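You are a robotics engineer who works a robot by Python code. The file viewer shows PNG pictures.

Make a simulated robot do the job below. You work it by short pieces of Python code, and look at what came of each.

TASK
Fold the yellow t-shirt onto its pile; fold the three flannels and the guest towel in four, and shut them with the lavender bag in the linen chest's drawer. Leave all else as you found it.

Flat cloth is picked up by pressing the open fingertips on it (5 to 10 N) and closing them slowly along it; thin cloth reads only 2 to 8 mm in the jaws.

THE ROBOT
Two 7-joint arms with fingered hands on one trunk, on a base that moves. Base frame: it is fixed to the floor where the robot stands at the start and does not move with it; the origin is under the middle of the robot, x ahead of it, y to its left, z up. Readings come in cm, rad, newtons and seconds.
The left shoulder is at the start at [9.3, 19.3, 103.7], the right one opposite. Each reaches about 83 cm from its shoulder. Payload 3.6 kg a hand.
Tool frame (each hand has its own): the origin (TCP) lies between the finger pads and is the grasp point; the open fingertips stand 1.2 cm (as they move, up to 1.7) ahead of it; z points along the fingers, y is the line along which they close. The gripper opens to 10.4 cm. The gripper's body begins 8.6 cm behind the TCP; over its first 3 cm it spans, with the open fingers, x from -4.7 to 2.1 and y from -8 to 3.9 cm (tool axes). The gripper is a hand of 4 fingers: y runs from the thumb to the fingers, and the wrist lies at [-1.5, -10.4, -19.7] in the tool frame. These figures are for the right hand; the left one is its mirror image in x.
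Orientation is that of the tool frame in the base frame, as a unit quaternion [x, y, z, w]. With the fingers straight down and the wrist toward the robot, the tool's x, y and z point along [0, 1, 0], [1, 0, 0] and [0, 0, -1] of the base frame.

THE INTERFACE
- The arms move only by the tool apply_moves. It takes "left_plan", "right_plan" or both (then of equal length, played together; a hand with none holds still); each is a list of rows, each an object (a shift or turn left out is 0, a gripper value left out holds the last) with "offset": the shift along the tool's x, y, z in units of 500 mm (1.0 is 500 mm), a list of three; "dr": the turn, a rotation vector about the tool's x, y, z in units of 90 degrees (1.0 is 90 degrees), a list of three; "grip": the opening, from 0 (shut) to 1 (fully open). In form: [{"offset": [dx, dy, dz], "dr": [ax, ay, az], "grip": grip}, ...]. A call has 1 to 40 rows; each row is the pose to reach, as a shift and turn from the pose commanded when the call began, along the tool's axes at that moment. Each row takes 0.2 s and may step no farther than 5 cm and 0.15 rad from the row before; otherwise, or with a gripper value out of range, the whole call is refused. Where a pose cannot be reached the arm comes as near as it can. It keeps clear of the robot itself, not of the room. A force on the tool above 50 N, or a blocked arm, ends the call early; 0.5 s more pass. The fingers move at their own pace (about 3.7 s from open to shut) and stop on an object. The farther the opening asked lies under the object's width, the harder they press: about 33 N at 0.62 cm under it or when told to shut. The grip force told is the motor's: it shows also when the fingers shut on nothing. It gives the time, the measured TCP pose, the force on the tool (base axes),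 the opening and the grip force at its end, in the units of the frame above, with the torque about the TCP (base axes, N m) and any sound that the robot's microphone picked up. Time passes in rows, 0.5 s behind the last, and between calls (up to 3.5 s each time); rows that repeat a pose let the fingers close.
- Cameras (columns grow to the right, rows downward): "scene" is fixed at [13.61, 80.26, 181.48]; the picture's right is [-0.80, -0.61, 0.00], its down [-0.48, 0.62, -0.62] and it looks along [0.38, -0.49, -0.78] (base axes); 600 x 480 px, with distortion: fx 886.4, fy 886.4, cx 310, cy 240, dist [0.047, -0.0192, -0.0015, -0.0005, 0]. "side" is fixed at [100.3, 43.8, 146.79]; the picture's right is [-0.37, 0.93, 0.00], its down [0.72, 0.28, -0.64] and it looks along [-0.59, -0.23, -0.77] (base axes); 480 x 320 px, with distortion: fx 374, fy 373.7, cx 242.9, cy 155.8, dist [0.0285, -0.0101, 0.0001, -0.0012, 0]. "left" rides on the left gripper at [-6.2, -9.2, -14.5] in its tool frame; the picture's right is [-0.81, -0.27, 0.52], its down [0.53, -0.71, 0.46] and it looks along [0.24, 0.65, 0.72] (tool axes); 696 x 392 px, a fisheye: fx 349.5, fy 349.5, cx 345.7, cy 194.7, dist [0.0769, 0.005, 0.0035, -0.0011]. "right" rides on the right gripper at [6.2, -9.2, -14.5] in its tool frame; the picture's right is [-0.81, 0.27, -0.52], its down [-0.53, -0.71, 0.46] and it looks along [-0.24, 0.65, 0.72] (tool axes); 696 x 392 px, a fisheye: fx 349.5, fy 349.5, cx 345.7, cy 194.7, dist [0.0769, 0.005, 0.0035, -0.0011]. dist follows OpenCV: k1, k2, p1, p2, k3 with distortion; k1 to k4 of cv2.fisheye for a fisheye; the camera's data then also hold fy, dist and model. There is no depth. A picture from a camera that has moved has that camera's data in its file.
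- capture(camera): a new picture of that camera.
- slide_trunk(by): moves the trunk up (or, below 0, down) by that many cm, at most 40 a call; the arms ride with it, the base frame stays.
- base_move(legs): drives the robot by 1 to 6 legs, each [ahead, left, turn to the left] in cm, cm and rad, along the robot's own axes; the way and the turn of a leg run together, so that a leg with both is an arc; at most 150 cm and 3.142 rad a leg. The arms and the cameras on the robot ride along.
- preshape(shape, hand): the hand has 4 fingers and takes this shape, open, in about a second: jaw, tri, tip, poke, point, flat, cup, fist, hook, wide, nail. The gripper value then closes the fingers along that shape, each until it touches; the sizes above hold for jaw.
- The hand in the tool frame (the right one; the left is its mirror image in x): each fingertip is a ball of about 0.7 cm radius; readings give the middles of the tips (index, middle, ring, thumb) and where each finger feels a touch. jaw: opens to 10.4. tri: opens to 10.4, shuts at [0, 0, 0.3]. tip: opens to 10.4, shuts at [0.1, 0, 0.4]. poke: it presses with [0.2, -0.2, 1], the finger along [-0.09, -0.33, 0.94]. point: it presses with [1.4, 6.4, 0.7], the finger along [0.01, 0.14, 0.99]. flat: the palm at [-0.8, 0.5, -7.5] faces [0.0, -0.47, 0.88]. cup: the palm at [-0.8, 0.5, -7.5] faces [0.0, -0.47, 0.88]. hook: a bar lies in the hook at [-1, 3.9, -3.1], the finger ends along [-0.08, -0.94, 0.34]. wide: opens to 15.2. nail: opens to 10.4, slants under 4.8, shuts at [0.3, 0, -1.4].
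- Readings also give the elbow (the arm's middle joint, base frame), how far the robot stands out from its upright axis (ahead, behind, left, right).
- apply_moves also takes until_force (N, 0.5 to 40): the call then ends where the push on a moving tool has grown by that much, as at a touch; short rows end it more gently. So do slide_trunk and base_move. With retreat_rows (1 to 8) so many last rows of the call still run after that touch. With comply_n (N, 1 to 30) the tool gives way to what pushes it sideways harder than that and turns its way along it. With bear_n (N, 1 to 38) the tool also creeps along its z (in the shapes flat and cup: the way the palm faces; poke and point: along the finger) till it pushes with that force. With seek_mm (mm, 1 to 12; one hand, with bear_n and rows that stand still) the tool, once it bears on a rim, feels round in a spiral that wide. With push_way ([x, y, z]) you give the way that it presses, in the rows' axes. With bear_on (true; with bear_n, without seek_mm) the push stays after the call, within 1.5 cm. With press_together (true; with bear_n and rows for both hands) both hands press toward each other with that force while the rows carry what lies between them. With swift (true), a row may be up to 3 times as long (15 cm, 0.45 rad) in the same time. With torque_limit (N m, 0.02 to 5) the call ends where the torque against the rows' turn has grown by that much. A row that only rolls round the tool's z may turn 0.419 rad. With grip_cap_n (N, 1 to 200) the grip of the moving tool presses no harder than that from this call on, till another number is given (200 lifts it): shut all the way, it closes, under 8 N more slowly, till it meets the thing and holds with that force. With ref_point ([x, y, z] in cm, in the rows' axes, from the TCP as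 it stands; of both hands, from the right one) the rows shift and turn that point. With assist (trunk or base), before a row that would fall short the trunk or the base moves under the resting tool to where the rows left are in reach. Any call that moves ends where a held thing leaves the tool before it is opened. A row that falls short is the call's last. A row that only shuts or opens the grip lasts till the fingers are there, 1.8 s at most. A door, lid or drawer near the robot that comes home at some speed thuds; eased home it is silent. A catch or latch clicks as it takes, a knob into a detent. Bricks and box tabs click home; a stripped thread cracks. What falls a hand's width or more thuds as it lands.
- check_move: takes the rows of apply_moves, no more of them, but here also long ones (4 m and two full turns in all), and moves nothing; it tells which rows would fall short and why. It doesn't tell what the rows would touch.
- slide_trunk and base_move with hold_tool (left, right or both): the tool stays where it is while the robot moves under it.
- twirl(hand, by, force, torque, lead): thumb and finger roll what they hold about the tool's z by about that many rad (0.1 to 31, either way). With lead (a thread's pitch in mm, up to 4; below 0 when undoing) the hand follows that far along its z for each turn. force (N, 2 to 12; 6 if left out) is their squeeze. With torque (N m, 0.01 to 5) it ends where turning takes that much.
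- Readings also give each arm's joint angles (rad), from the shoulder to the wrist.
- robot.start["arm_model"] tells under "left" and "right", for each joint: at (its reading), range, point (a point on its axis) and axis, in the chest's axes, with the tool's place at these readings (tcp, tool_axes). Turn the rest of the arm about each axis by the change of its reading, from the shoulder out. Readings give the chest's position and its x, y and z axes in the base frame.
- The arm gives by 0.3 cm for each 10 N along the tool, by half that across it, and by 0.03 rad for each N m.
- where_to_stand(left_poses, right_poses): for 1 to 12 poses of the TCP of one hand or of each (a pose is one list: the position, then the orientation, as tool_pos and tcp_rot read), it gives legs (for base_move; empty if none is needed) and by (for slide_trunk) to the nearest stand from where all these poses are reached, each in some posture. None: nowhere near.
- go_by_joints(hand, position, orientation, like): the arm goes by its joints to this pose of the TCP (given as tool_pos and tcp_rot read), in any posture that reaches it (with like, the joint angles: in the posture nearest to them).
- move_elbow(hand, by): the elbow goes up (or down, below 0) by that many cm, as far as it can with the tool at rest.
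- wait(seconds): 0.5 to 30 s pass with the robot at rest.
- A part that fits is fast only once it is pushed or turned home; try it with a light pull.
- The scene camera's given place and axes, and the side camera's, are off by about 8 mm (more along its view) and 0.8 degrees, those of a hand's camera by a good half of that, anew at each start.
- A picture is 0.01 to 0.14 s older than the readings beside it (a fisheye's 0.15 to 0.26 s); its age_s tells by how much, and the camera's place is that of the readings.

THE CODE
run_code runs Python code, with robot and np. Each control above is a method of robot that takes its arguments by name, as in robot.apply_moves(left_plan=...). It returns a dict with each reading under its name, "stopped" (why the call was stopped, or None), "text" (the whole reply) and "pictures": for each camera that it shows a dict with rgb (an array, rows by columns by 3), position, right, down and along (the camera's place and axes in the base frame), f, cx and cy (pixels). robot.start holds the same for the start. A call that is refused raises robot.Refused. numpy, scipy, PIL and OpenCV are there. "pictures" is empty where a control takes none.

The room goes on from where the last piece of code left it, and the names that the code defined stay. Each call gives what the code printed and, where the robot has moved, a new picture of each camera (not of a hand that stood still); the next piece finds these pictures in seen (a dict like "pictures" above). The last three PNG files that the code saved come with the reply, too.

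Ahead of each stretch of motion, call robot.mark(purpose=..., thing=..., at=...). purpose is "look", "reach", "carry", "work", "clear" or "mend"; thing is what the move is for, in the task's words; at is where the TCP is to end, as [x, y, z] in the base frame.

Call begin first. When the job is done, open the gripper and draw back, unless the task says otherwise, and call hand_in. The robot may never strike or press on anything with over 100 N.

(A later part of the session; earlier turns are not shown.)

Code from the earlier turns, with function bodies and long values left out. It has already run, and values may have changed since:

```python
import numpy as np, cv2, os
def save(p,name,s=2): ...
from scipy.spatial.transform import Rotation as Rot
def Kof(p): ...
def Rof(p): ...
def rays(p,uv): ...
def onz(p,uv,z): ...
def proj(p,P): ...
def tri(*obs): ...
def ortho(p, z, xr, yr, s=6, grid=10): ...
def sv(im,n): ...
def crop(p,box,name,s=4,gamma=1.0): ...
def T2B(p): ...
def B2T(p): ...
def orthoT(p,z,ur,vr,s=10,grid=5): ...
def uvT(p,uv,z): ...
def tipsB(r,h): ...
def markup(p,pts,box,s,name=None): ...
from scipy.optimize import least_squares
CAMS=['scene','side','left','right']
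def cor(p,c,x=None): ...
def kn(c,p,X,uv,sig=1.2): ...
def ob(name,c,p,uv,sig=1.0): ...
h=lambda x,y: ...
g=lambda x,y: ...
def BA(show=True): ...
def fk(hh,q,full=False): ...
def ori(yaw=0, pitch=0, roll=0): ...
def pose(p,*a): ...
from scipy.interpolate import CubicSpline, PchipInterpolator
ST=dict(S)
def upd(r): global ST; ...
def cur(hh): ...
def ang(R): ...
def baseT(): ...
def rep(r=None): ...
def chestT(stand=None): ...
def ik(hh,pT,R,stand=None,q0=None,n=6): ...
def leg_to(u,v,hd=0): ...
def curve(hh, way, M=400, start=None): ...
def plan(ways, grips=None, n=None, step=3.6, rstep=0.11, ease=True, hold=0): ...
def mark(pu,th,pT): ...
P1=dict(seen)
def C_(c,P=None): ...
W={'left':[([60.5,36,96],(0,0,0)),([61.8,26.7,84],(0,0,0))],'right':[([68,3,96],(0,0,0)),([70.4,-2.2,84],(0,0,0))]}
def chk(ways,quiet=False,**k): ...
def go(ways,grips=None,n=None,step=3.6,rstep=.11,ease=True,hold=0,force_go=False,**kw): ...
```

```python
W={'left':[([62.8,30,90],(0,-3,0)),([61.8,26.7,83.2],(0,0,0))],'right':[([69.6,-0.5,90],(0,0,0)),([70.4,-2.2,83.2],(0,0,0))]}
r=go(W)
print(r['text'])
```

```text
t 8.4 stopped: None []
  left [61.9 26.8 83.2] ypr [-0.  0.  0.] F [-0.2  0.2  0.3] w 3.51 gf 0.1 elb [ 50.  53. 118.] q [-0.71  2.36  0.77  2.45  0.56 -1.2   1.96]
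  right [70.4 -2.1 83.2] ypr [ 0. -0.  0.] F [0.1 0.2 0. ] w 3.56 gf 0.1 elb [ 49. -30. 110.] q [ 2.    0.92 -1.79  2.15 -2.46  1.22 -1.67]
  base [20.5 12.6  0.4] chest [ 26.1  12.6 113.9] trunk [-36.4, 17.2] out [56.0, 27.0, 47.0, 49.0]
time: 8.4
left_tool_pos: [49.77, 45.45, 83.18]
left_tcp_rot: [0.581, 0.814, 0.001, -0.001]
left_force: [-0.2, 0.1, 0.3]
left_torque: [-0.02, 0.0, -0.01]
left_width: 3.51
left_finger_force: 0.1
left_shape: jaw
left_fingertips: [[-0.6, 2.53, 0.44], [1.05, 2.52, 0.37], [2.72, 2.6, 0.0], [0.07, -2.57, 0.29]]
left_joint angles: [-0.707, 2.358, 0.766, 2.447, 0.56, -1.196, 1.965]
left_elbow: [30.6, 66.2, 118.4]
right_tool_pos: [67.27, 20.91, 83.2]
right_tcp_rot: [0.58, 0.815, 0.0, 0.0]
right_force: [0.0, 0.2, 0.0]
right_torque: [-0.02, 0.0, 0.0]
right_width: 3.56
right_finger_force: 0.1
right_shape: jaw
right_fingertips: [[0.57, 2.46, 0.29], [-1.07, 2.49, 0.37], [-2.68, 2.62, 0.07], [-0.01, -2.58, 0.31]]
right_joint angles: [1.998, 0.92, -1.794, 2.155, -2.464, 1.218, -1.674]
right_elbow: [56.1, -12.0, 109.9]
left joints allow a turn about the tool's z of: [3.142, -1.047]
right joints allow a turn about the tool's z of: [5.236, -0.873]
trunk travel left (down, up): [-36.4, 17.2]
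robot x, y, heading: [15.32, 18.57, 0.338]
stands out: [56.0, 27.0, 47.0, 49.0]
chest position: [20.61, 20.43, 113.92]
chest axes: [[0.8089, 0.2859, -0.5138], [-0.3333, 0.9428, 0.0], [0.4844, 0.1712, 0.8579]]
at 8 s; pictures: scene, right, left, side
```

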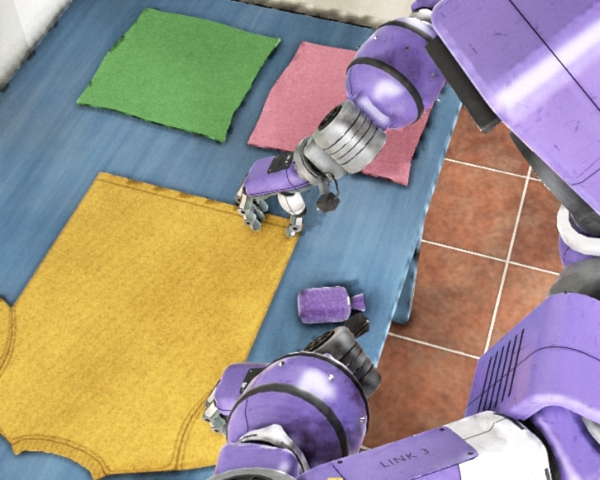

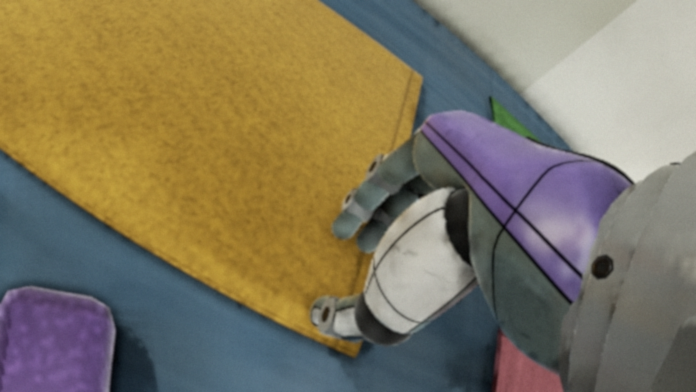

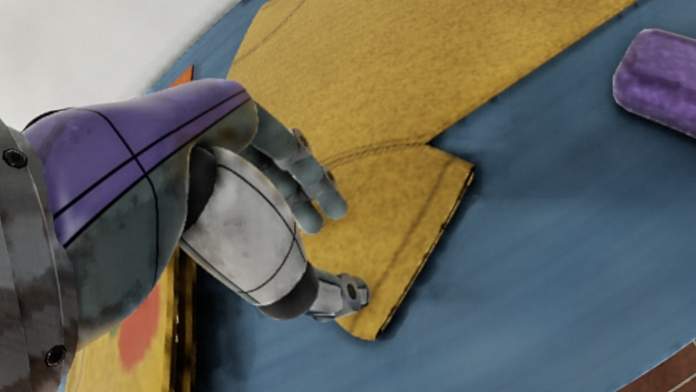

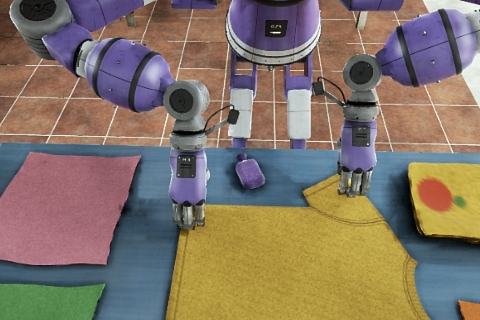

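```python
def pinch(hands,F=7,pre=7,nclose=9,post=3,keep=None,**kw):
    # keep: {hand: +1 fingers stay put, -1 thumb stays put, 0 symmetric}
    pl={}
    for hh in hands:
        w=ST[hh+'_width'];k=(keep or {}).get(hh,0)
        rows=[{'offset':[0,0,0]} for _ in range(pre)]
        for i in range(1,nclose+1):
            f=i/nclose
            rows.append({'offset':[0,k*(w-.4)/2*f/50,0],'grip':float(w*(1-f)/10.4)})
        rows+=[dict(rows[-1]) for _ in range(post)]
        pl[hh+'_plan']=rows
    r=robot.apply_moves(**pl,bear_n=F,**kw);rep(r);return r
mark('work','yellow t-shirt',[63.3,26.7,81.3])
r=pinch(['left','right'],keep={'left':1,'right':1})
print(r['text'])
```

```text
t 12.7 stopped: None []
  left [63.4 26.8 81.3] ypr [-0.  0.  0.] F [-1.6  1.3  7.9] w 0.36 gf 33.3 elb [ 51.  52. 117.] q [-0.76  2.38  0.76  2.37  0.52 -1.15  1.96]
  right [71.9 -2.  81.3] ypr [0. 0. 0.] F [-1.8  0.5  8.3] w 0.18 gf 33.2 elb [ 50. -29. 109.] q [ 1.96  0.89 -1.8   2.07 -2.5   1.17 -1.68]
  base [20.5 12.6  0.4] chest [ 26.   12.6 113.9] trunk [-36.4, 17.2] out [57.0, 27.0, 47.0, 48.0]
time: 12.7
left_tool_pos: [51.23, 45.99, 81.31]
left_tcp_rot: [0.581, 0.814, 0.002, 0.0]
left_force: [-1.9, 0.7, 7.9]
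left_mean force: [-1.41, 0.38, 7.63]
left_torque: [-0.02, -0.1, 0.0]
left_width: 0.36
left_finger_force: 33.3
left_shape: jaw
left_fingertips: [[-0.72, 1.23, 0.39], [1.1, 0.3, 0.11], [2.73, 0.5, 0.01], [-0.31, 0.0, -0.11]]
left_joint angles: [-0.759, 2.381, 0.759, 2.365, 0.52, -1.148, 1.965]
left_elbow: [31.4, 66.0, 117.3]
right_tool_pos: [68.65, 21.48, 81.34]
right_tcp_rot: [0.58, 0.815, 0.003, 0.001]
right_force: [-1.9, -0.1, 8.3]
right_mean force: [-1.83, 0.27, 7.43]
right_torque: [0.05, -0.05, 0.02]
right_width: 0.18
right_finger_force: 33.2
right_shape: jaw
right_fingertips: [[0.74, 0.91, 0.4], [-1.17, 0.91, 0.31], [-2.72, 0.28, 0.02], [-0.09, -0.05, -0.09]]
right_joint angles: [1.955, 0.888, -1.798, 2.072, -2.499, 1.166, -1.681]
right_elbow: [56.4, -11.1, 108.9]
left joints allow a turn about the tool's z of: [2.967, -0.873]
right joints allow a turn about the tool's z of: [5.236, -0.873]
trunk travel left (down, up): [-36.4, 17.2]
robot x, y, heading: [15.32, 18.57, 0.338]
stands out: [57.0, 27.0, 47.0, 48.0]
chest position: [20.49, 20.39, 113.93]
chest axes: [[0.8094, 0.286, -0.5128], [-0.3333, 0.9428, -0.0001], [0.4835, 0.171, 0.8585]]
at 13 s; pictures: scene, right, left, side
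```

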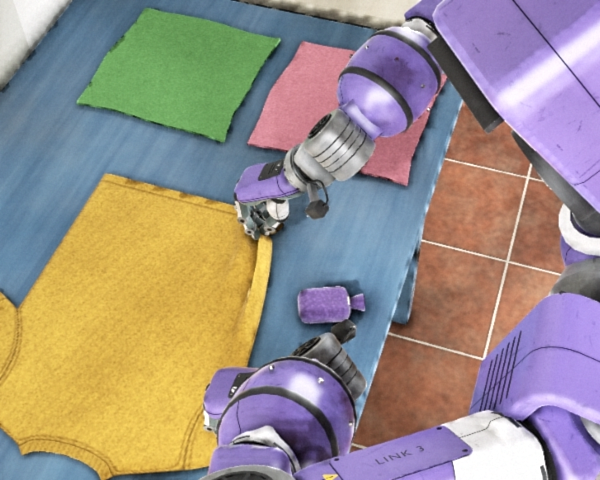

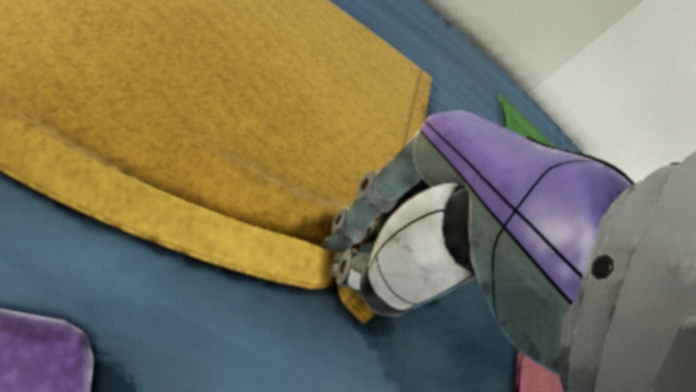

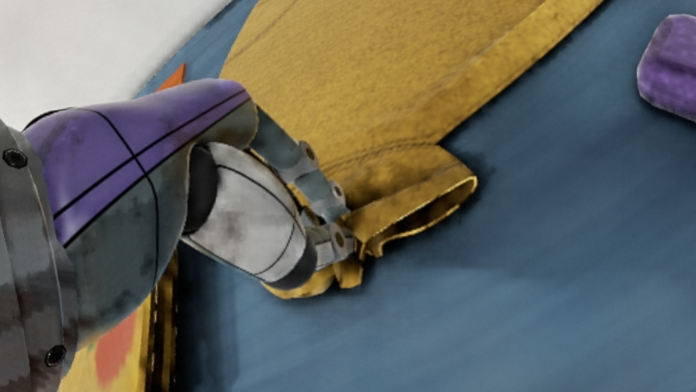

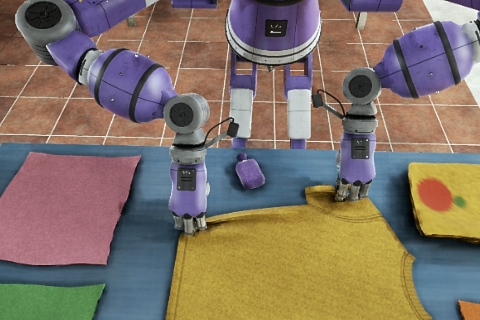

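```python
W={'left':[([67,26.8,87.5],(0,-3,0)),([75,26.8,91],(0,-12,0)),([82,26.8,87.5],(0,-20,0)),([85.5,26.8,83.5],(0,-25,0))],
   'right':[([72.3,-2.2,83.5],(0,-3,0)),([74.5,-2.4,85.3],(0,-12,0)),([77.3,-2.4,84.6],(0,-20,0)),([78.6,-2.4,83.2],(0,-25,0))]}
mark('work','yellow t-shirt',[85.5,26.8,83.5])
r=go(W,step=2.4)
```

```text
15 rows: ['left hand would fall short: row 12, 13, 14, 15 (row 12: joint 2 at its end (1 is at the shoulder); short by 1.9 cm and 0.035 rad; another posture of the arm reaches the last pose; with assist the robot looks for a place from which the rows are in reach)']
Traceback (most recent call last):
  File "code17", line 5, in <module>
    r=go(W,step=2.4)
  File "code14", line 7, in go
    if not force_go and not chk(ways,True,n=n,step=step,rstep=rstep,ease=ease): raise RuntimeError('would fall short')
                                                                                ^^^^^^^^^^^^^^^^^^^^^^^^^^^^^^^^^^^^^^
RuntimeError: would fall short
at 13 s; pictures: scene, side
```

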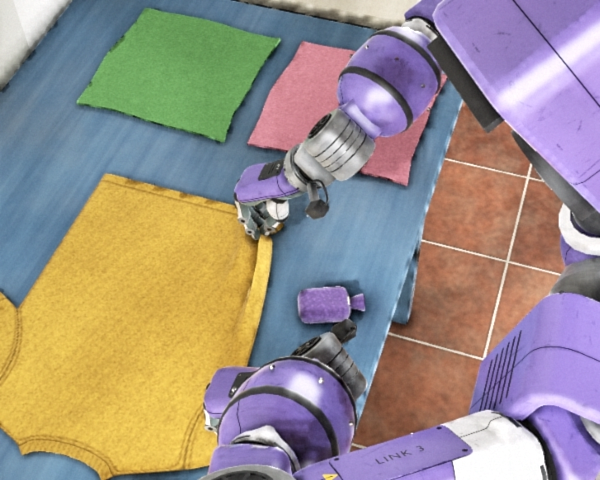

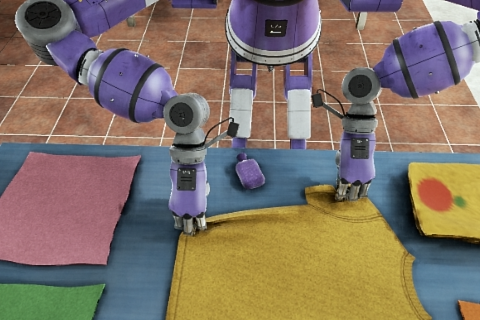

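```python
for pp in(-20,-15,-10,-5,0):
    W['left']=[([67,26.8,87.5],(0,pp*.1,0)),([75,26.8,91],(0,pp*.5,0)),([82,26.8,87.5],(0,pp*.8,0)),([85.5,26.8,83.5],(0,pp,0)),]
    print(pp,chk(W,step=2.4))
```

```text
15 rows: ['left hand would fall short: row 12, 13, 14, 15 (row 12: joint 2 at its end (1 is at the shoulder); short by 0.7 cm and 0.017 rad; another posture of the arm reaches the last pose; with assist the robot looks for a place from which the rows are in reach)']
-20 False
15 rows: ['left hand would fall short: row 13, 14, 15 (row 13: joint 1, 2 at its end (1 is at the shoulder); short by 1.3 cm and 0.017 rad; another posture of the arm reaches the last pose; with assist the robot looks for a place from which the rows are in reach)']
-15 False
15 rows: ['left hand would fall short: row 14, 15 (row 14: joint 1, 2 at its end (1 is at the shoulder); short by 1.4 cm and 0.017 rad; another posture of the arm reaches the last pose; with assist the robot looks for a place from which the rows are in reach)']
-10 False
15 rows: ['every row is in reach']
-5 True
15 rows: ['every row is in reach']
0 True
at 14 s; pictures: scene, side
```

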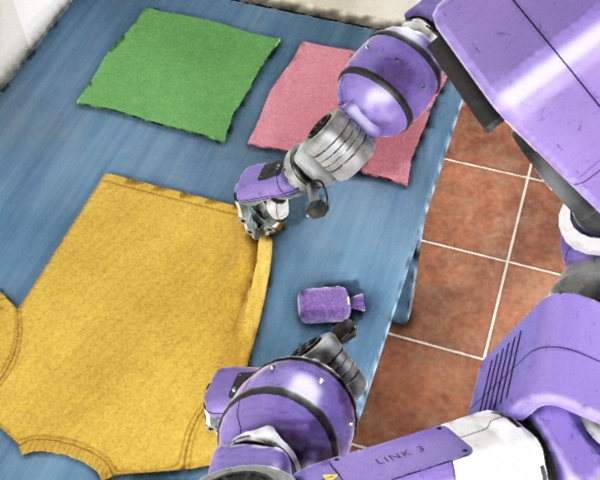

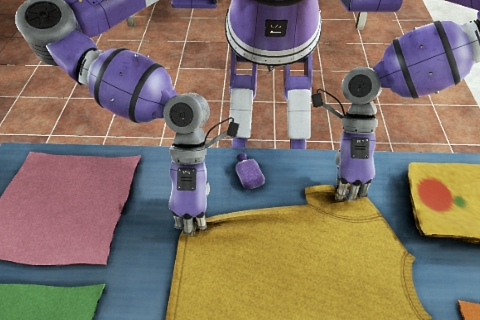

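```python
pp=-5
W['left']=[([67,26.8,87.5],(0,pp*.1,0)),([75,26.8,91],(0,pp*.5,0)),([82,26.8,87.5],(0,pp*.8,0)),([85.5,26.8,83.5],(0,pp,0)),]
mark('work','yellow t-shirt',[85.5,26.8,83.5])
r=go(W,step=2.4)
```

```text
t 17.4 stopped: None []
  left [85.4 26.9 83.2] ypr [-0. -5. -0.] F [-0.3 -0.3  0.1] w 0.08 gf 33.2 elb [ 55.  47. 109.] q [-1.16  2.56  1.47  1.38  1.03 -1.02  0.98]
  right [78.7 -2.6 82.7] ypr [ -0. -25.  -0.] F [ 0.2  0.5 -0.1] w 0.03 gf 33.1 elb [ 55. -22. 111.] q [ 2.04  0.6  -1.72  1.35 -1.74  1.23 -2.33]
  base [20.5 12.6  0.4] chest [ 26.1  12.6 114.2] trunk [-36.4, 17.2] out [70.0, 27.0, 41.0, 42.0]
at 18 s; pictures: scene, right, left, side
```

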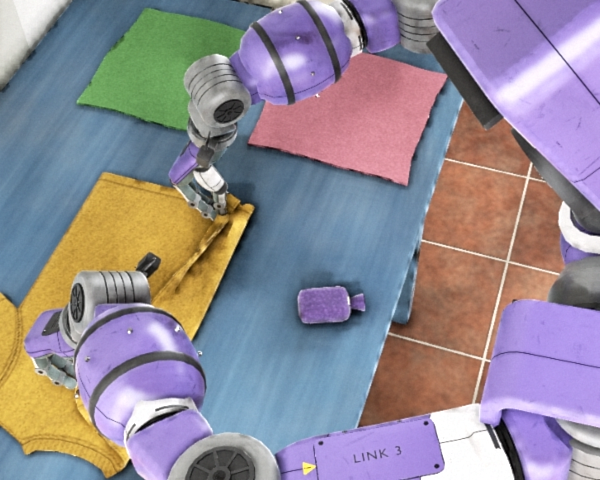

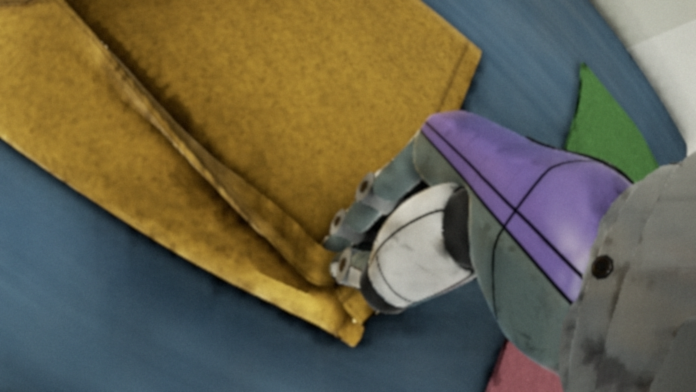

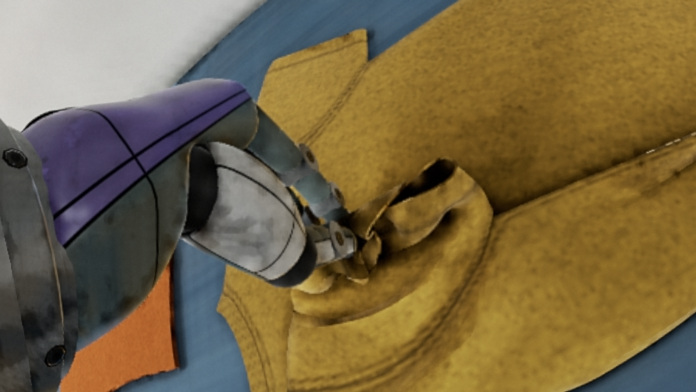

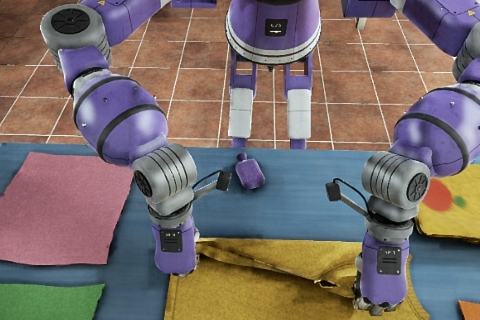

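```python
def views(z=80.6,ur=(55,115),vr=(-20,60),s=9,cams=('scene','side','left','right'),name='a.png'):
    ims=[orthoT(C_(c),z,ur,vr,s) for c in cams]
    if len(ims)==4: im=np.vstack([np.hstack(ims[:2]),np.hstack(ims[2:])])
    else: im=np.hstack(ims)
    sv(im,name)
views()
```

```text
at 18 s; pictures: a.png
```

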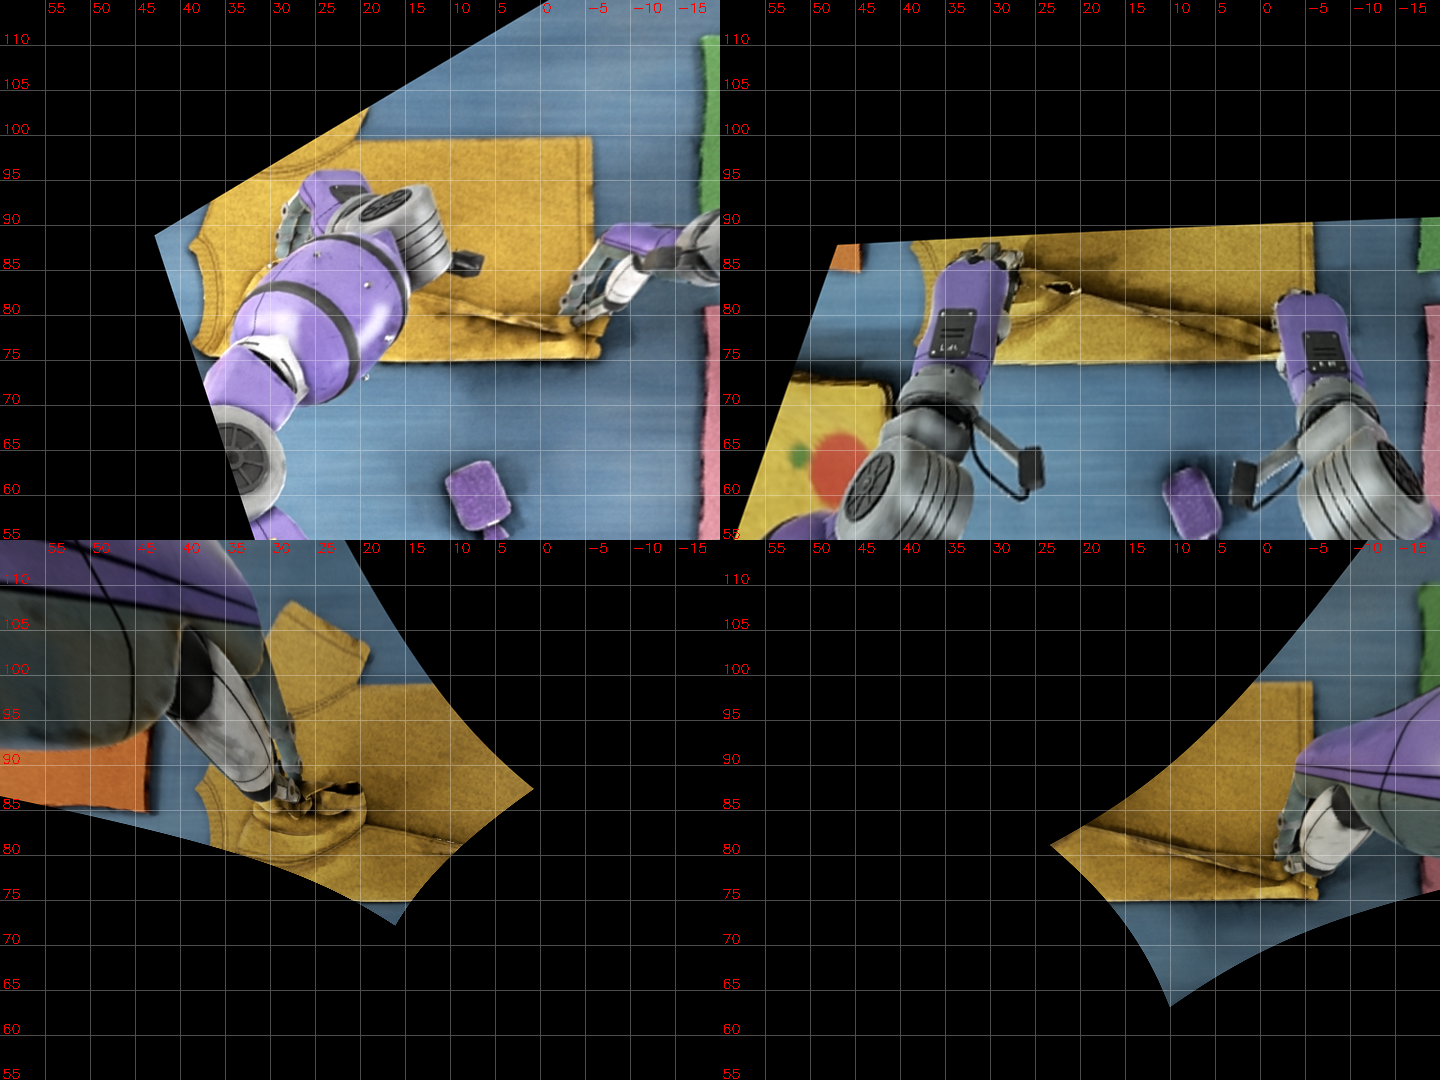

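```python
def ramp(*pts):
    x,y=zip(*pts); return lambda s: float(np.interp(s,x,y))
W={'left':[([87.2,26.8,83.2],(0,1,0))],'right':[([80.6,-2.6,82.8],(0,-20,0))]}
mark('clear','yellow t-shirt',[90,27,92])
r=go(W,{'left':ramp((0,.5),(1,3.8)),'right':ramp((0,.5),(1,3.8))},n=6,ease=False)
W={'left':[([90.5,26.8,84.5],(0,10,0)),([91,27,93],(0,12,0))],'right':[([84,-2.5,83.8],(0,-12,0)),([85,-2.3,93],(0,0,0))]}
r=go(W,step=3)
views()
```

```text
6 rows: ['left hand would fall short: row 1, 2, 3, 4, 5, 6 (row 1: joint 1, 2 at its end (1 is at the shoulder); short by 0.5 cm and 0.017 rad; another posture of the arm reaches the last pose; with assist the robot looks for a place from which the rows are in reach)']
Traceback (most recent call last):
  File "code21", line 6, in <module>
    r=go(W,{'left':ramp((0,.5),(1,3.8)),'right':ramp((0,.5),(1,3.8))},n=6,ease=False)
  File "code14", line 7, in go
    if not force_go and not chk(ways,True,n=n,step=step,rstep=rstep,ease=ease): raise RuntimeError('would fall short')
                                                                                ^^^^^^^^^^^^^^^^^^^^^^^^^^^^^^^^^^^^^^
RuntimeError: would fall short
at 18 s; pictures: scene, side
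```

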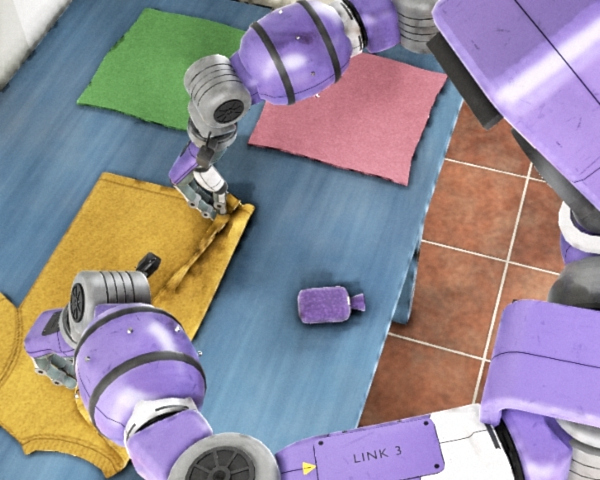

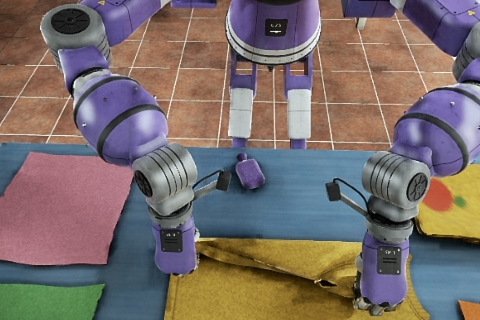

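```python
for a,b in[([86.5,26.8,83.3],8),([87.2,26.8,83.3],12),([87.2,26.8,83.3],18),([85.4,26.8,83.3],5)]:
    print(a,b,chk({'left':[(a,(0,b,0))]},n=6,ease=False))
    print(chk({'left':[(a,(0,b,0)),([90,26.8,84.5],(0,b+12,0)),([88,28,93],(0,b+12,0))]}))
```

```text
6 rows: ['every row is in reach']
[86.5, 26.8, 83.3] 8 True
9 rows: ['every row is in reach']
True
6 rows: ['every row is in reach']
[87.2, 26.8, 83.3] 12 True
10 rows: ['every row is in reach']
True
6 rows: ['every row is in reach']
[87.2, 26.8, 83.3] 18 True
10 rows: ['every row is in reach']
True
6 rows: ['every row is in reach']
[85.4, 26.8, 83.3] 5 True
8 rows: ['every row is in reach']
True
at 18 s; pictures: scene, side
```

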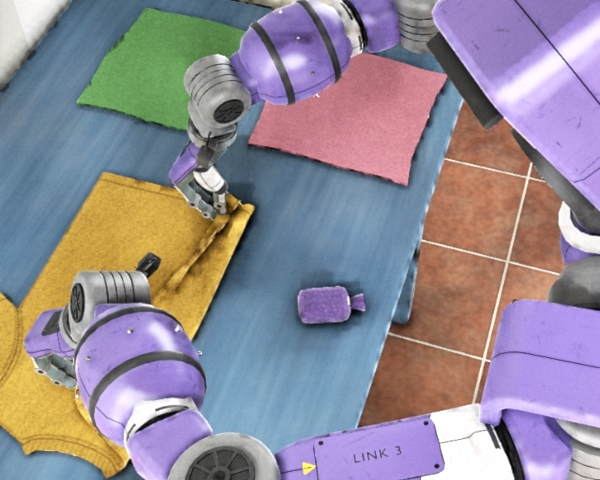

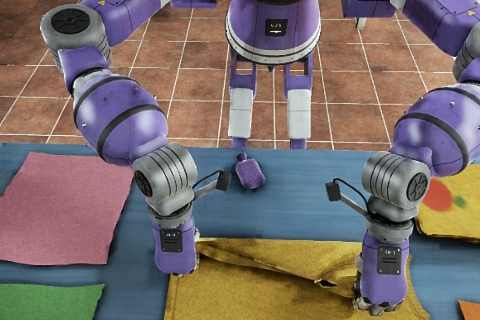

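```python
def plan(ways,grips=None,n=None,step=3.6,rstep=.11,ease=True,hold=0,segmin=None):
    cs={hh:curve(hh,w) for hh,w in ways.items()}
    seg=np.max([np.maximum(np.linalg.norm(np.diff(P,axis=0),axis=1)/step,np.radians(np.linalg.norm(np.diff(E,axis=0),axis=1))/rstep) for P,E in cs.values()],axis=0)
    seg=np.maximum(seg,.3)
    if segmin is not None: seg=np.maximum(seg,segmin)
    s=np.r_[0,np.cumsum(seg)]
    N=n or int(np.ceil(s[-1]+(2 if ease else 0)))
    while True:
        t=np.arange(1,N+1)
        if ease and N>3:
            w=np.minimum(1,np.minimum(t,N+1-t)/2.5);tt=np.cumsum(w)/w.sum()*s[-1]
        else: tt=t/N*s[-1]
        out={};ok=True
        for hh,(P,E) in cs.items():
            pp=PchipInterpolator(s,P)(tt);ee=PchipInterpolator(s,E)(tt)
            p0,R0=cur(hh);pl=p0;Rl=R0;rows=[]
            F=np.array(ST[hh+'_force']);fz=-F@R0[:,2]
            if fz>3: p0=p0+R0[:,2]*.045*fz   # the commanded pose lies deeper while pressing
            pl=p0
            for i,(a,b) in enumerate(zip(pp,ee)):
                pb=T2B(a);Rb=ori(*b)
                if np.linalg.norm(pb-pl)>4.9 or Rot.from_matrix(Rl.T@Rb).magnitude()>.147: ok=False
                pl,Rl=pb,Rb
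                row={'offset':[float(x) for x in R0.T@(pb-p0)/50],'dr':[float(x) for x in Rot.from_matrix(R0.T@Rb).as_rotvec()/(np.pi/2)]}
                if grips and hh in grips:
                    gg=grips[hh]
                    x=gg(float(np.interp(tt[i],s,np.arange(len(s))))) if callable(gg) else gg
                    if x is not None: row['grip']=float(np.clip(x/10.4,0,1))
                rows.append(row)
            out[hh+'_plan']=rows+[dict(rows[-1]) for _ in range(hold)]
        if ok: return out
        N+=1
def go(ways,grips=None,n=None,step=3.6,rstep=.11,ease=True,hold=0,force_go=False,segmin=None,**kw):
    if not force_go and not chk(ways,True,n=n,step=step,rstep=rstep,ease=ease,segmin=segmin): raise RuntimeError('would fall short')
    pl=plan(ways,grips,n,step,rstep,ease,hold,segmin)
    r=robot.apply_moves(**pl,**kw);rep(r);return r
W={'left':[([87.2,26.8,83.5],(0,12,0)),([90.5,26.8,84.8],(0,22,0)),([89,28,93],(0,22,0))],
   'right':[([80.6,-2.6,83],(0,-20,0)),([84,-2.5,83.8],(0,-12,0)),([85,-2.3,93],(0,0,0))]}
gg=ramp((0,.6),(.8,3.7))
mark('clear','yellow t-shirt',[89,28,93])
r=go(W,{'left':gg,'right':gg},segmin=[6,2,0])
views()
```

```text
t 20.8 stopped: None []
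  left [89.2 27.9 93. ] ypr [ 0. 22.  0.] F [ 0.   0.1 -0.1] w 3.46 gf 0.0 elb [ 53.  50. 115.] q [-0.91  2.45  1.22  1.65  0.56 -0.88  1.49]
  right [85.  -2.3 93.1] ypr [0. 0. 0.] F [0.1 0.2 0. ] w 3.54 gf 0.0 elb [ 54. -24. 114.] q [ 2.17  0.7  -1.67  1.57 -2.06  1.12 -2.12]
  base [20.5 12.6  0.4] chest [ 26.1  12.6 114.1] trunk [-36.4, 17.2] out [74.0, 27.0, 44.0, 44.0]
at 21 s; pictures: scene, right, left, side, a.png
```

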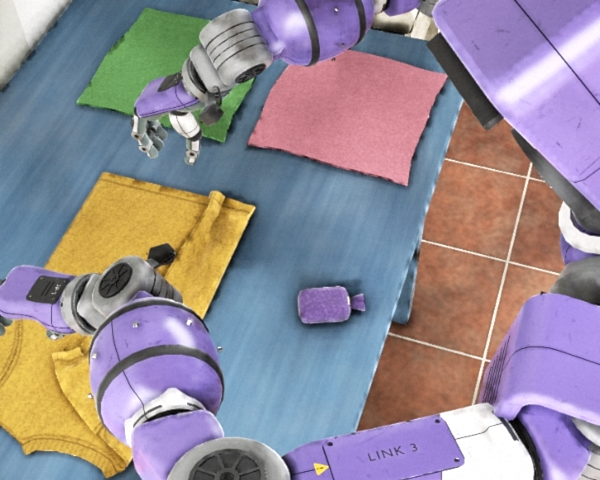

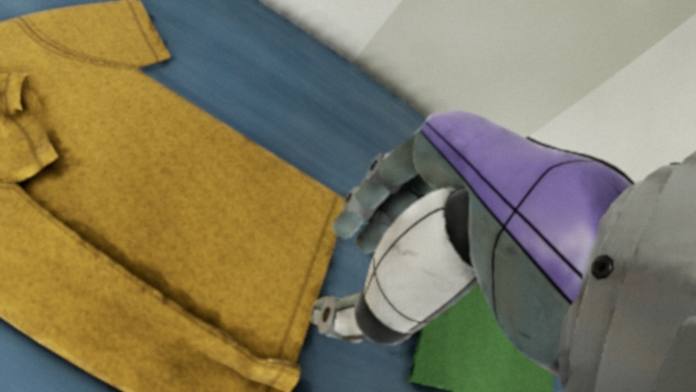

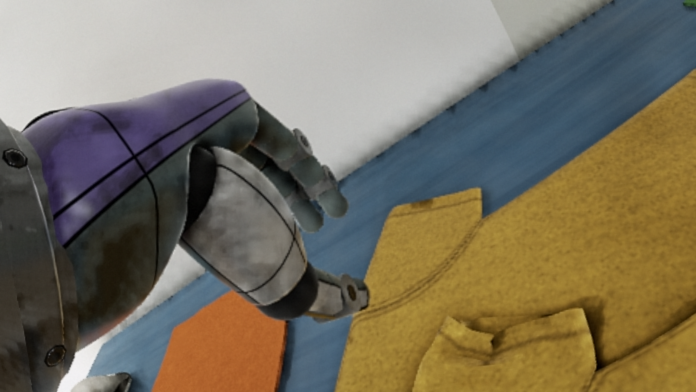

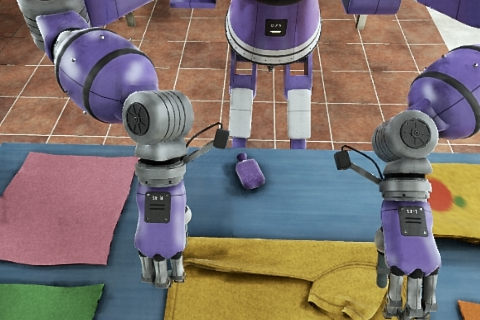

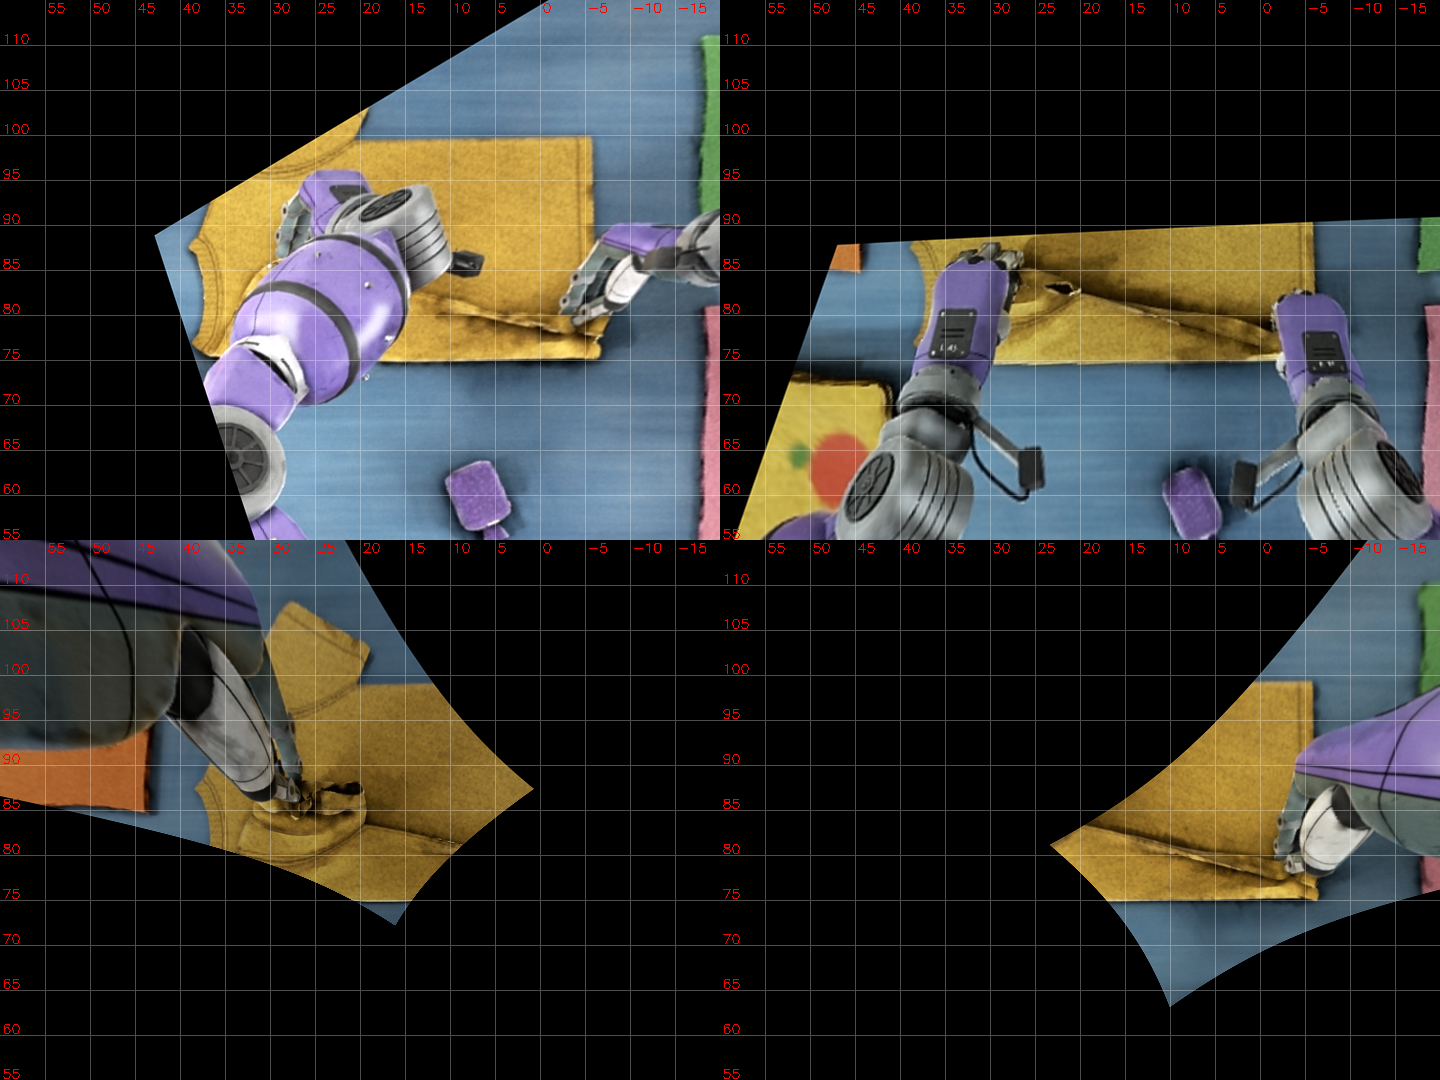

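```python
PIC={}
def cap(cams=CAMS):
    for c in cams: PIC[c]=robot.capture(camera=c)['pictures'][c]
def C_(c,P=None): return cor((P or PIC)[c],c)
cap();views()
sv(np.hstack([markup(PIC['scene'],[[0,0,0]],(130,160,290,320),4),markup(PIC['right'],[[0,0,0]],(0,40,160,200),4)]),'b.png')
```

```text
at 21 s; pictures: a.png, b.png
```

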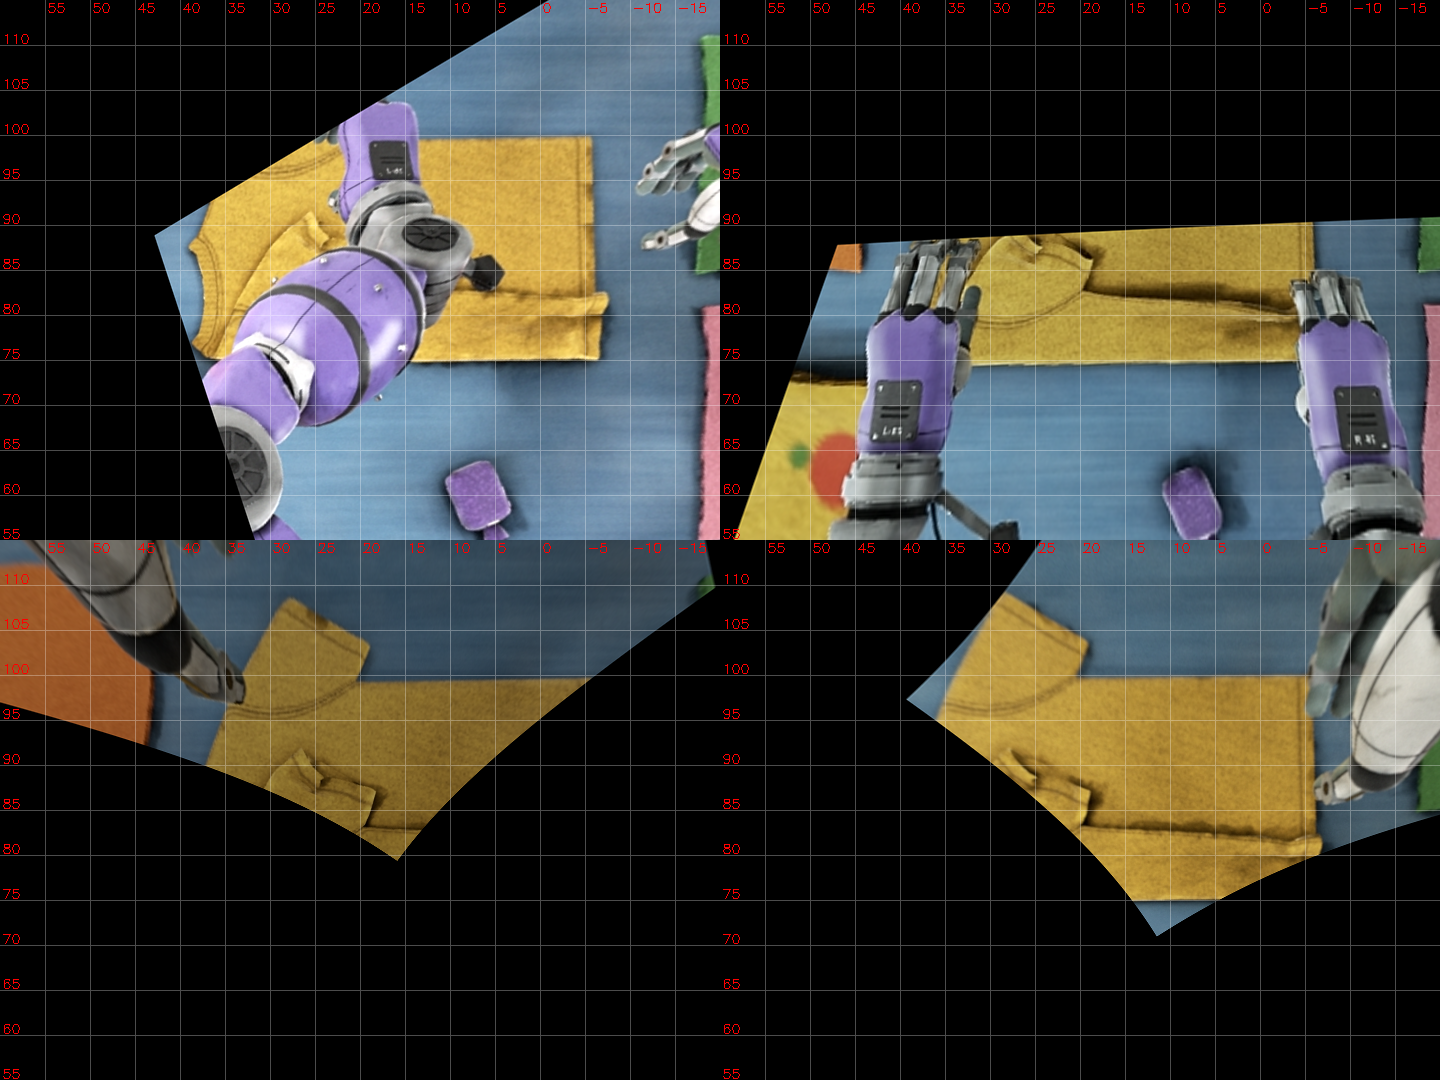

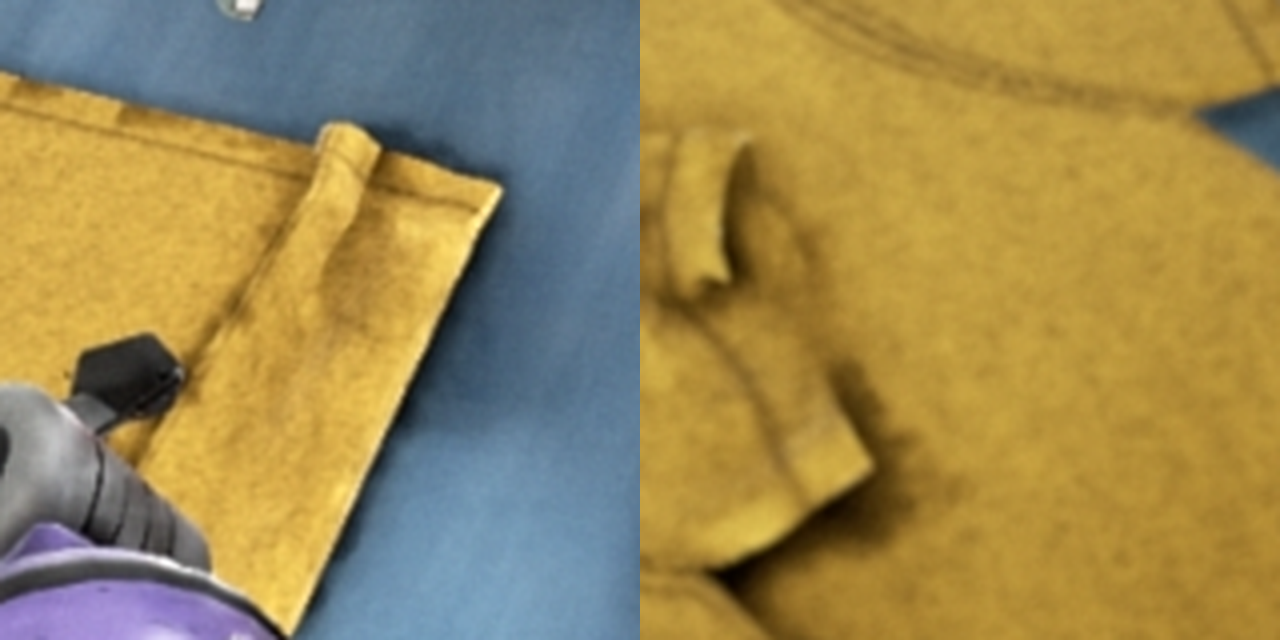

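```python
MIR=np.array([1,1,-1,1,-1,-1,-1])
q0=np.array(ST['left_joint angles'])
e,q1,el=ik('left',[93,26.8,92],ori(0,0,0),None,np.array([1.9,.55,1.8,1.2,2.0,-1.,2.1]),1);print(e,q1,el)
c,C=chestT()
for t in np.linspace(0,1,9):
    p,R,pts=fk('left',q0+(q1-q0)*t,True);print(round(t,2),B2T(c+C@p).round(0),ang(C@R).round(0),B2T(c+C@pts[3]).round(0))
```

```text
0.0 [ 2.48 -0.39  2.5   1.04  1.18  0.56  2.57] [ 56.  22. 122.]
0.0 [89. 28. 93.] [-0. 22.  0.] [ 53.  50. 115.]
0.12 [ 91.  45. 128.] [ 39.  44. -42.] [ 43.  58. 122.]
0.25 [ 68.  65. 155.] [  86.   38. -105.] [ 32.  62. 120.]
0.38 [ 34.  84. 156.] [ 104.   11. -151.] [ 27.  63. 110.]
0.5 [ 10.  96. 130.] [ 99. -16. 167.] [ 30.  60. 100.]
0.62 [13. 96. 93.] [ 77. -33. 117.] [41. 54. 95.]
0.75 [41. 83. 68.] [ 46. -31.  63.] [52. 44. 98.]
0.88 [75. 58. 71.] [ 21. -17.  23.] [ 59.  33. 109.]
1.0 [93. 27. 92.] [0. 0. 0.] [ 56.  22. 122.]
at 21 s; pictures: none, as the robot has not moved
```

```python
e,q1,el=ik('left',[93,26.8,91],ori(0,0,0),None,np.array([2.2,.6,-1.7,1.2,1.0,-1.,1.1]),1);print(e,q1,el)
def jpath(hh,qa,qb,n=9,pr=True):
    c,C=chestT();out=[]
    for t in np.linspace(0,1,n):
        p,R,pts=fk(hh,qa+(qb-qa)*t,True);out.append(B2T(c+C@p))
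        if pr: print(round(t,2),out[-1].round(0),ang(C@R).round(0),B2T(c+C@pts[3]).round(0))
    out=np.array(out);a,b=out[0],out[-1];d=(b-a)/np.linalg.norm(b-a)
    s=np.clip((out-a)@d,0,np.linalg.norm(b-a));dev=np.linalg.norm(out-a-s[:,None]*d,axis=1)
    return dev.max().round(1),(min(a[2],b[2])-out[:,2].min()).round(1)
print(jpath('left',q0,q1))
qL=(q0+q1)/2;qL[1]=1.57;qL[3]=2.25
c,C=chestT()
def f(x):
    q=np.r_[qL[0],1.57,x[0],x[1],x[2:]];p,R=fk('left',q);pt=B2T(c+C@p)
    return np.r_[pt[2]-95,.3*(pt[0]-72),.3*(pt[1]-45),10*Rot.from_matrix(C@R@ori(-10,10,0).T).as_rotvec(),.5*(x-qL[2:])]
o=least_squares(f,qL[2:]);qL[2:]=o.x;print(qL.round(2))
print(jpath('left',q0,qL,6));print(jpath('left',qL,q1,6))
```

```text
0.0 [ 2.11  0.42 -1.67  1.03  1.2  -0.98  0.75] [ 57.  42. 113.]
0.0 [89. 28. 93.] [-0. 22.  0.] [ 53.  50. 115.]
0.12 [ 89.  53. 101.] [17. 27. 11.] [ 46.  56. 121.]
0.25 [ 79.  73. 104.] [39. 27. 10.] [ 38.  60. 121.]
0.38 [69. 83. 96.] [56. 18.  3.] [ 31.  63. 116.]
0.5 [66. 80. 84.] [61.  3. -3.] [ 31.  63. 108.]
0.62 [71. 68. 75.] [ 53. -10. -10.] [ 35.  60. 102.]
0.75 [80. 52. 74.] [ 35. -14. -15.] [ 44.  56. 100.]
0.88 [88. 37. 80.] [ 16. -10. -13.] [ 52.  49. 104.]
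1.0 [93. 27. 91.] [ 0. -0.  0.] [ 57.  42. 113.]
(np.float64(58.8), np.float64(17.3))
[ 0.6   1.57 -0.1   2.15  1.13 -0.77  0.58]
0.0 [89. 28. 93.] [-0. 22.  0.] [ 53.  50. 115.]
0.2 [87. 40. 98.] [-2. 21. 12.] [ 48.  54. 121.]
0.4 [ 82.  49. 100.] [ 0. 18. 17.] [ 42.  58. 123.]
0.6 [ 77.  54. 100.] [ 1. 14. 15.] [ 36.  61. 122.]
0.8 [72. 53. 97.] [-1. 12.  8.] [ 32.  63. 118.]
1.0 [70. 46. 95.] [-10.  12.  -0.] [ 30.  63. 113.]
(np.float64(12.0), np.float64(0.0))
0.0 [70. 46. 95.] [-10.  12.  -0.] [ 30.  63. 113.]
0.2 [74. 47. 90.] [  2.   8. -14.] [ 33.  62. 106.]
0.4 [78. 42. 85.] [  5.   2. -22.] [ 39.  59. 102.]
0.6 [83. 35. 83.] [  3.  -4. -22.] [ 46.  54. 102.]
0.8 [87. 29. 84.] [ -0.  -5. -14.] [ 53.  49. 106.]
1.0 [93. 27. 91.] [ 0. -0.  0.] [ 57.  42. 113.]
(np.float64(9.8), np.float64(8.1))
at 21 s; pictures: none, as the robot has not moved
```

```python
for q1a,q2a,tgt in[(1.2,1.3,[72,42,98]),(1.5,1.2,[72,38,99]),(1.4,1.3,[70,42,100])]:
    def f(x):
        q=np.r_[q1a,q2a,x];p,R=fk('left',q);pt=B2T(c+C@p)
        return np.r_[pt[2]-tgt[2],.3*(pt[0]-tgt[0]),.3*(pt[1]-tgt[1]),10*Rot.from_matrix(C@R@ori(-5,10,0).T).as_rotvec(),.3*(x-qL[2:])]
    o=least_squares(f,qL[2:],bounds=([-2.5,.1,-2.8,-1.9,-2.9],[2.5,2.4,2.8,1.9,2.9]));qq=np.r_[q1a,q2a,o.x];print(qq.round(2))
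    print(jpath('left',q0,qq,6))
    if q1a==1.4: qV=qq
```

```text
[ 1.2   1.3  -0.46  2.18  1.02 -1.19  0.67]
0.0 [89. 28. 93.] [-0. 22.  0.] [ 53.  50. 115.]
0.2 [ 87.  46. 102.] [ 5. 25. 15.] [ 46.  55. 122.]
0.4 [ 79.  58. 105.] [14. 24. 19.] [ 38.  60. 123.]
0.6 [ 73.  62. 103.] [20. 18. 13.] [ 31.  62. 119.]
0.8 [71. 55. 98.] [14. 12.  5.] [ 31.  63. 112.]
1.0 [71. 42. 98.] [-5. 11. -0.] [ 35.  62. 107.]
(np.float64(19.8), np.float64(0.0))
[ 1.5   1.2  -0.74  2.21  0.97 -1.32  0.8 ]
0.0 [89. 28. 93.] [-0. 22.  0.] [ 53.  50. 115.]
0.2 [ 86.  48. 103.] [ 8. 26. 16.] [ 45.  56. 123.]
0.4 [ 78.  61. 106.] [21. 25. 17.] [ 36.  60. 123.]
0.6 [ 71.  63. 102.] [28. 18. 10.] [ 30.  63. 117.]
0.8 [71. 53. 98.] [18. 10.  1.] [ 32.  63. 110.]
1.0 [72. 38. 99.] [-5. 10.  0.] [ 39.  60. 107.]
(np.float64(25.2), np.float64(0.0))
[ 1.4   1.3  -0.6   2.2   1.07 -1.29  0.71]
0.0 [89. 28. 93.] [-0. 22.  0.] [ 53.  50. 115.]
0.2 [ 87.  46. 103.] [ 6. 26. 16.] [ 46.  55. 123.]
0.4 [ 78.  59. 107.] [18. 24. 18.] [ 37.  60. 124.]
0.6 [ 72.  62. 104.] [24. 18. 12.] [ 31.  62. 119.]
0.8 [ 70.  55. 100.] [16. 11.  4.] [ 31.  63. 112.]
1.0 [ 71.  41. 100.] [-5.  9.  0.] [ 37.  62. 108.]
(np.float64(21.1), np.float64(0.0))
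at 21 s; pictures: none, as the robot has not moved
```

```python
def f(x):
    q=np.r_[1.15,1.33,x];p,R=fk('left',q);pt=B2T(c+C@p)
    return np.r_[pt[2]-98,.3*(pt[0]-72),.5*(pt[1]-45),10*Rot.from_matrix(C@R@ori(-5,10,0).T).as_rotvec(),.3*(x-qL[2:])]
o=least_squares(f,qL[2:]);qV=np.r_[1.15,1.33,o.x];print(qV.round(2),jpath('left',q0,qV,9,False))
p,R=fk('left',qV);pB=c+C@p;RB=C@R
mark('reach','yellow t-shirt',B2T(pB))
try:
    r=robot.go_by_joints(hand='left',position=[float(x) for x in pB],orientation=[float(x) for x in Rot.from_matrix(RB).as_quat()],like=[float(x) for x in qV]);rep(r)
except robot.Refused as ex: print('refused',ex)
```

```text
[ 1.15  1.33 -0.41  2.11  1.08 -1.15  0.59] (np.float64(18.3), np.float64(0.0))
t 24.9 stopped: None []
  left [72. 45. 98.] ypr [-5. 10. -0.] F [0.1 0.2 0.1] w 3.46 gf 0.1 elb [ 34.  61. 122.] q [ 0.18  1.89  0.26  2.11  1.16 -0.67  0.87]
  right [85.  -2.3 93. ] ypr [ 0. -0.  0.] F [-0.   0.2 -0.2] w 3.54 gf 0.1 elb [ 54. -24. 115.] q [ 2.18  0.69 -1.69  1.57 -2.05  1.1  -2.12]
  base [20.5 12.6  0.4] chest [ 26.1  12.6 114.2] trunk [-36.4, 17.2] out [71.0, 27.0, 56.0, 44.0]
at 25 s; pictures: scene, left, side
```

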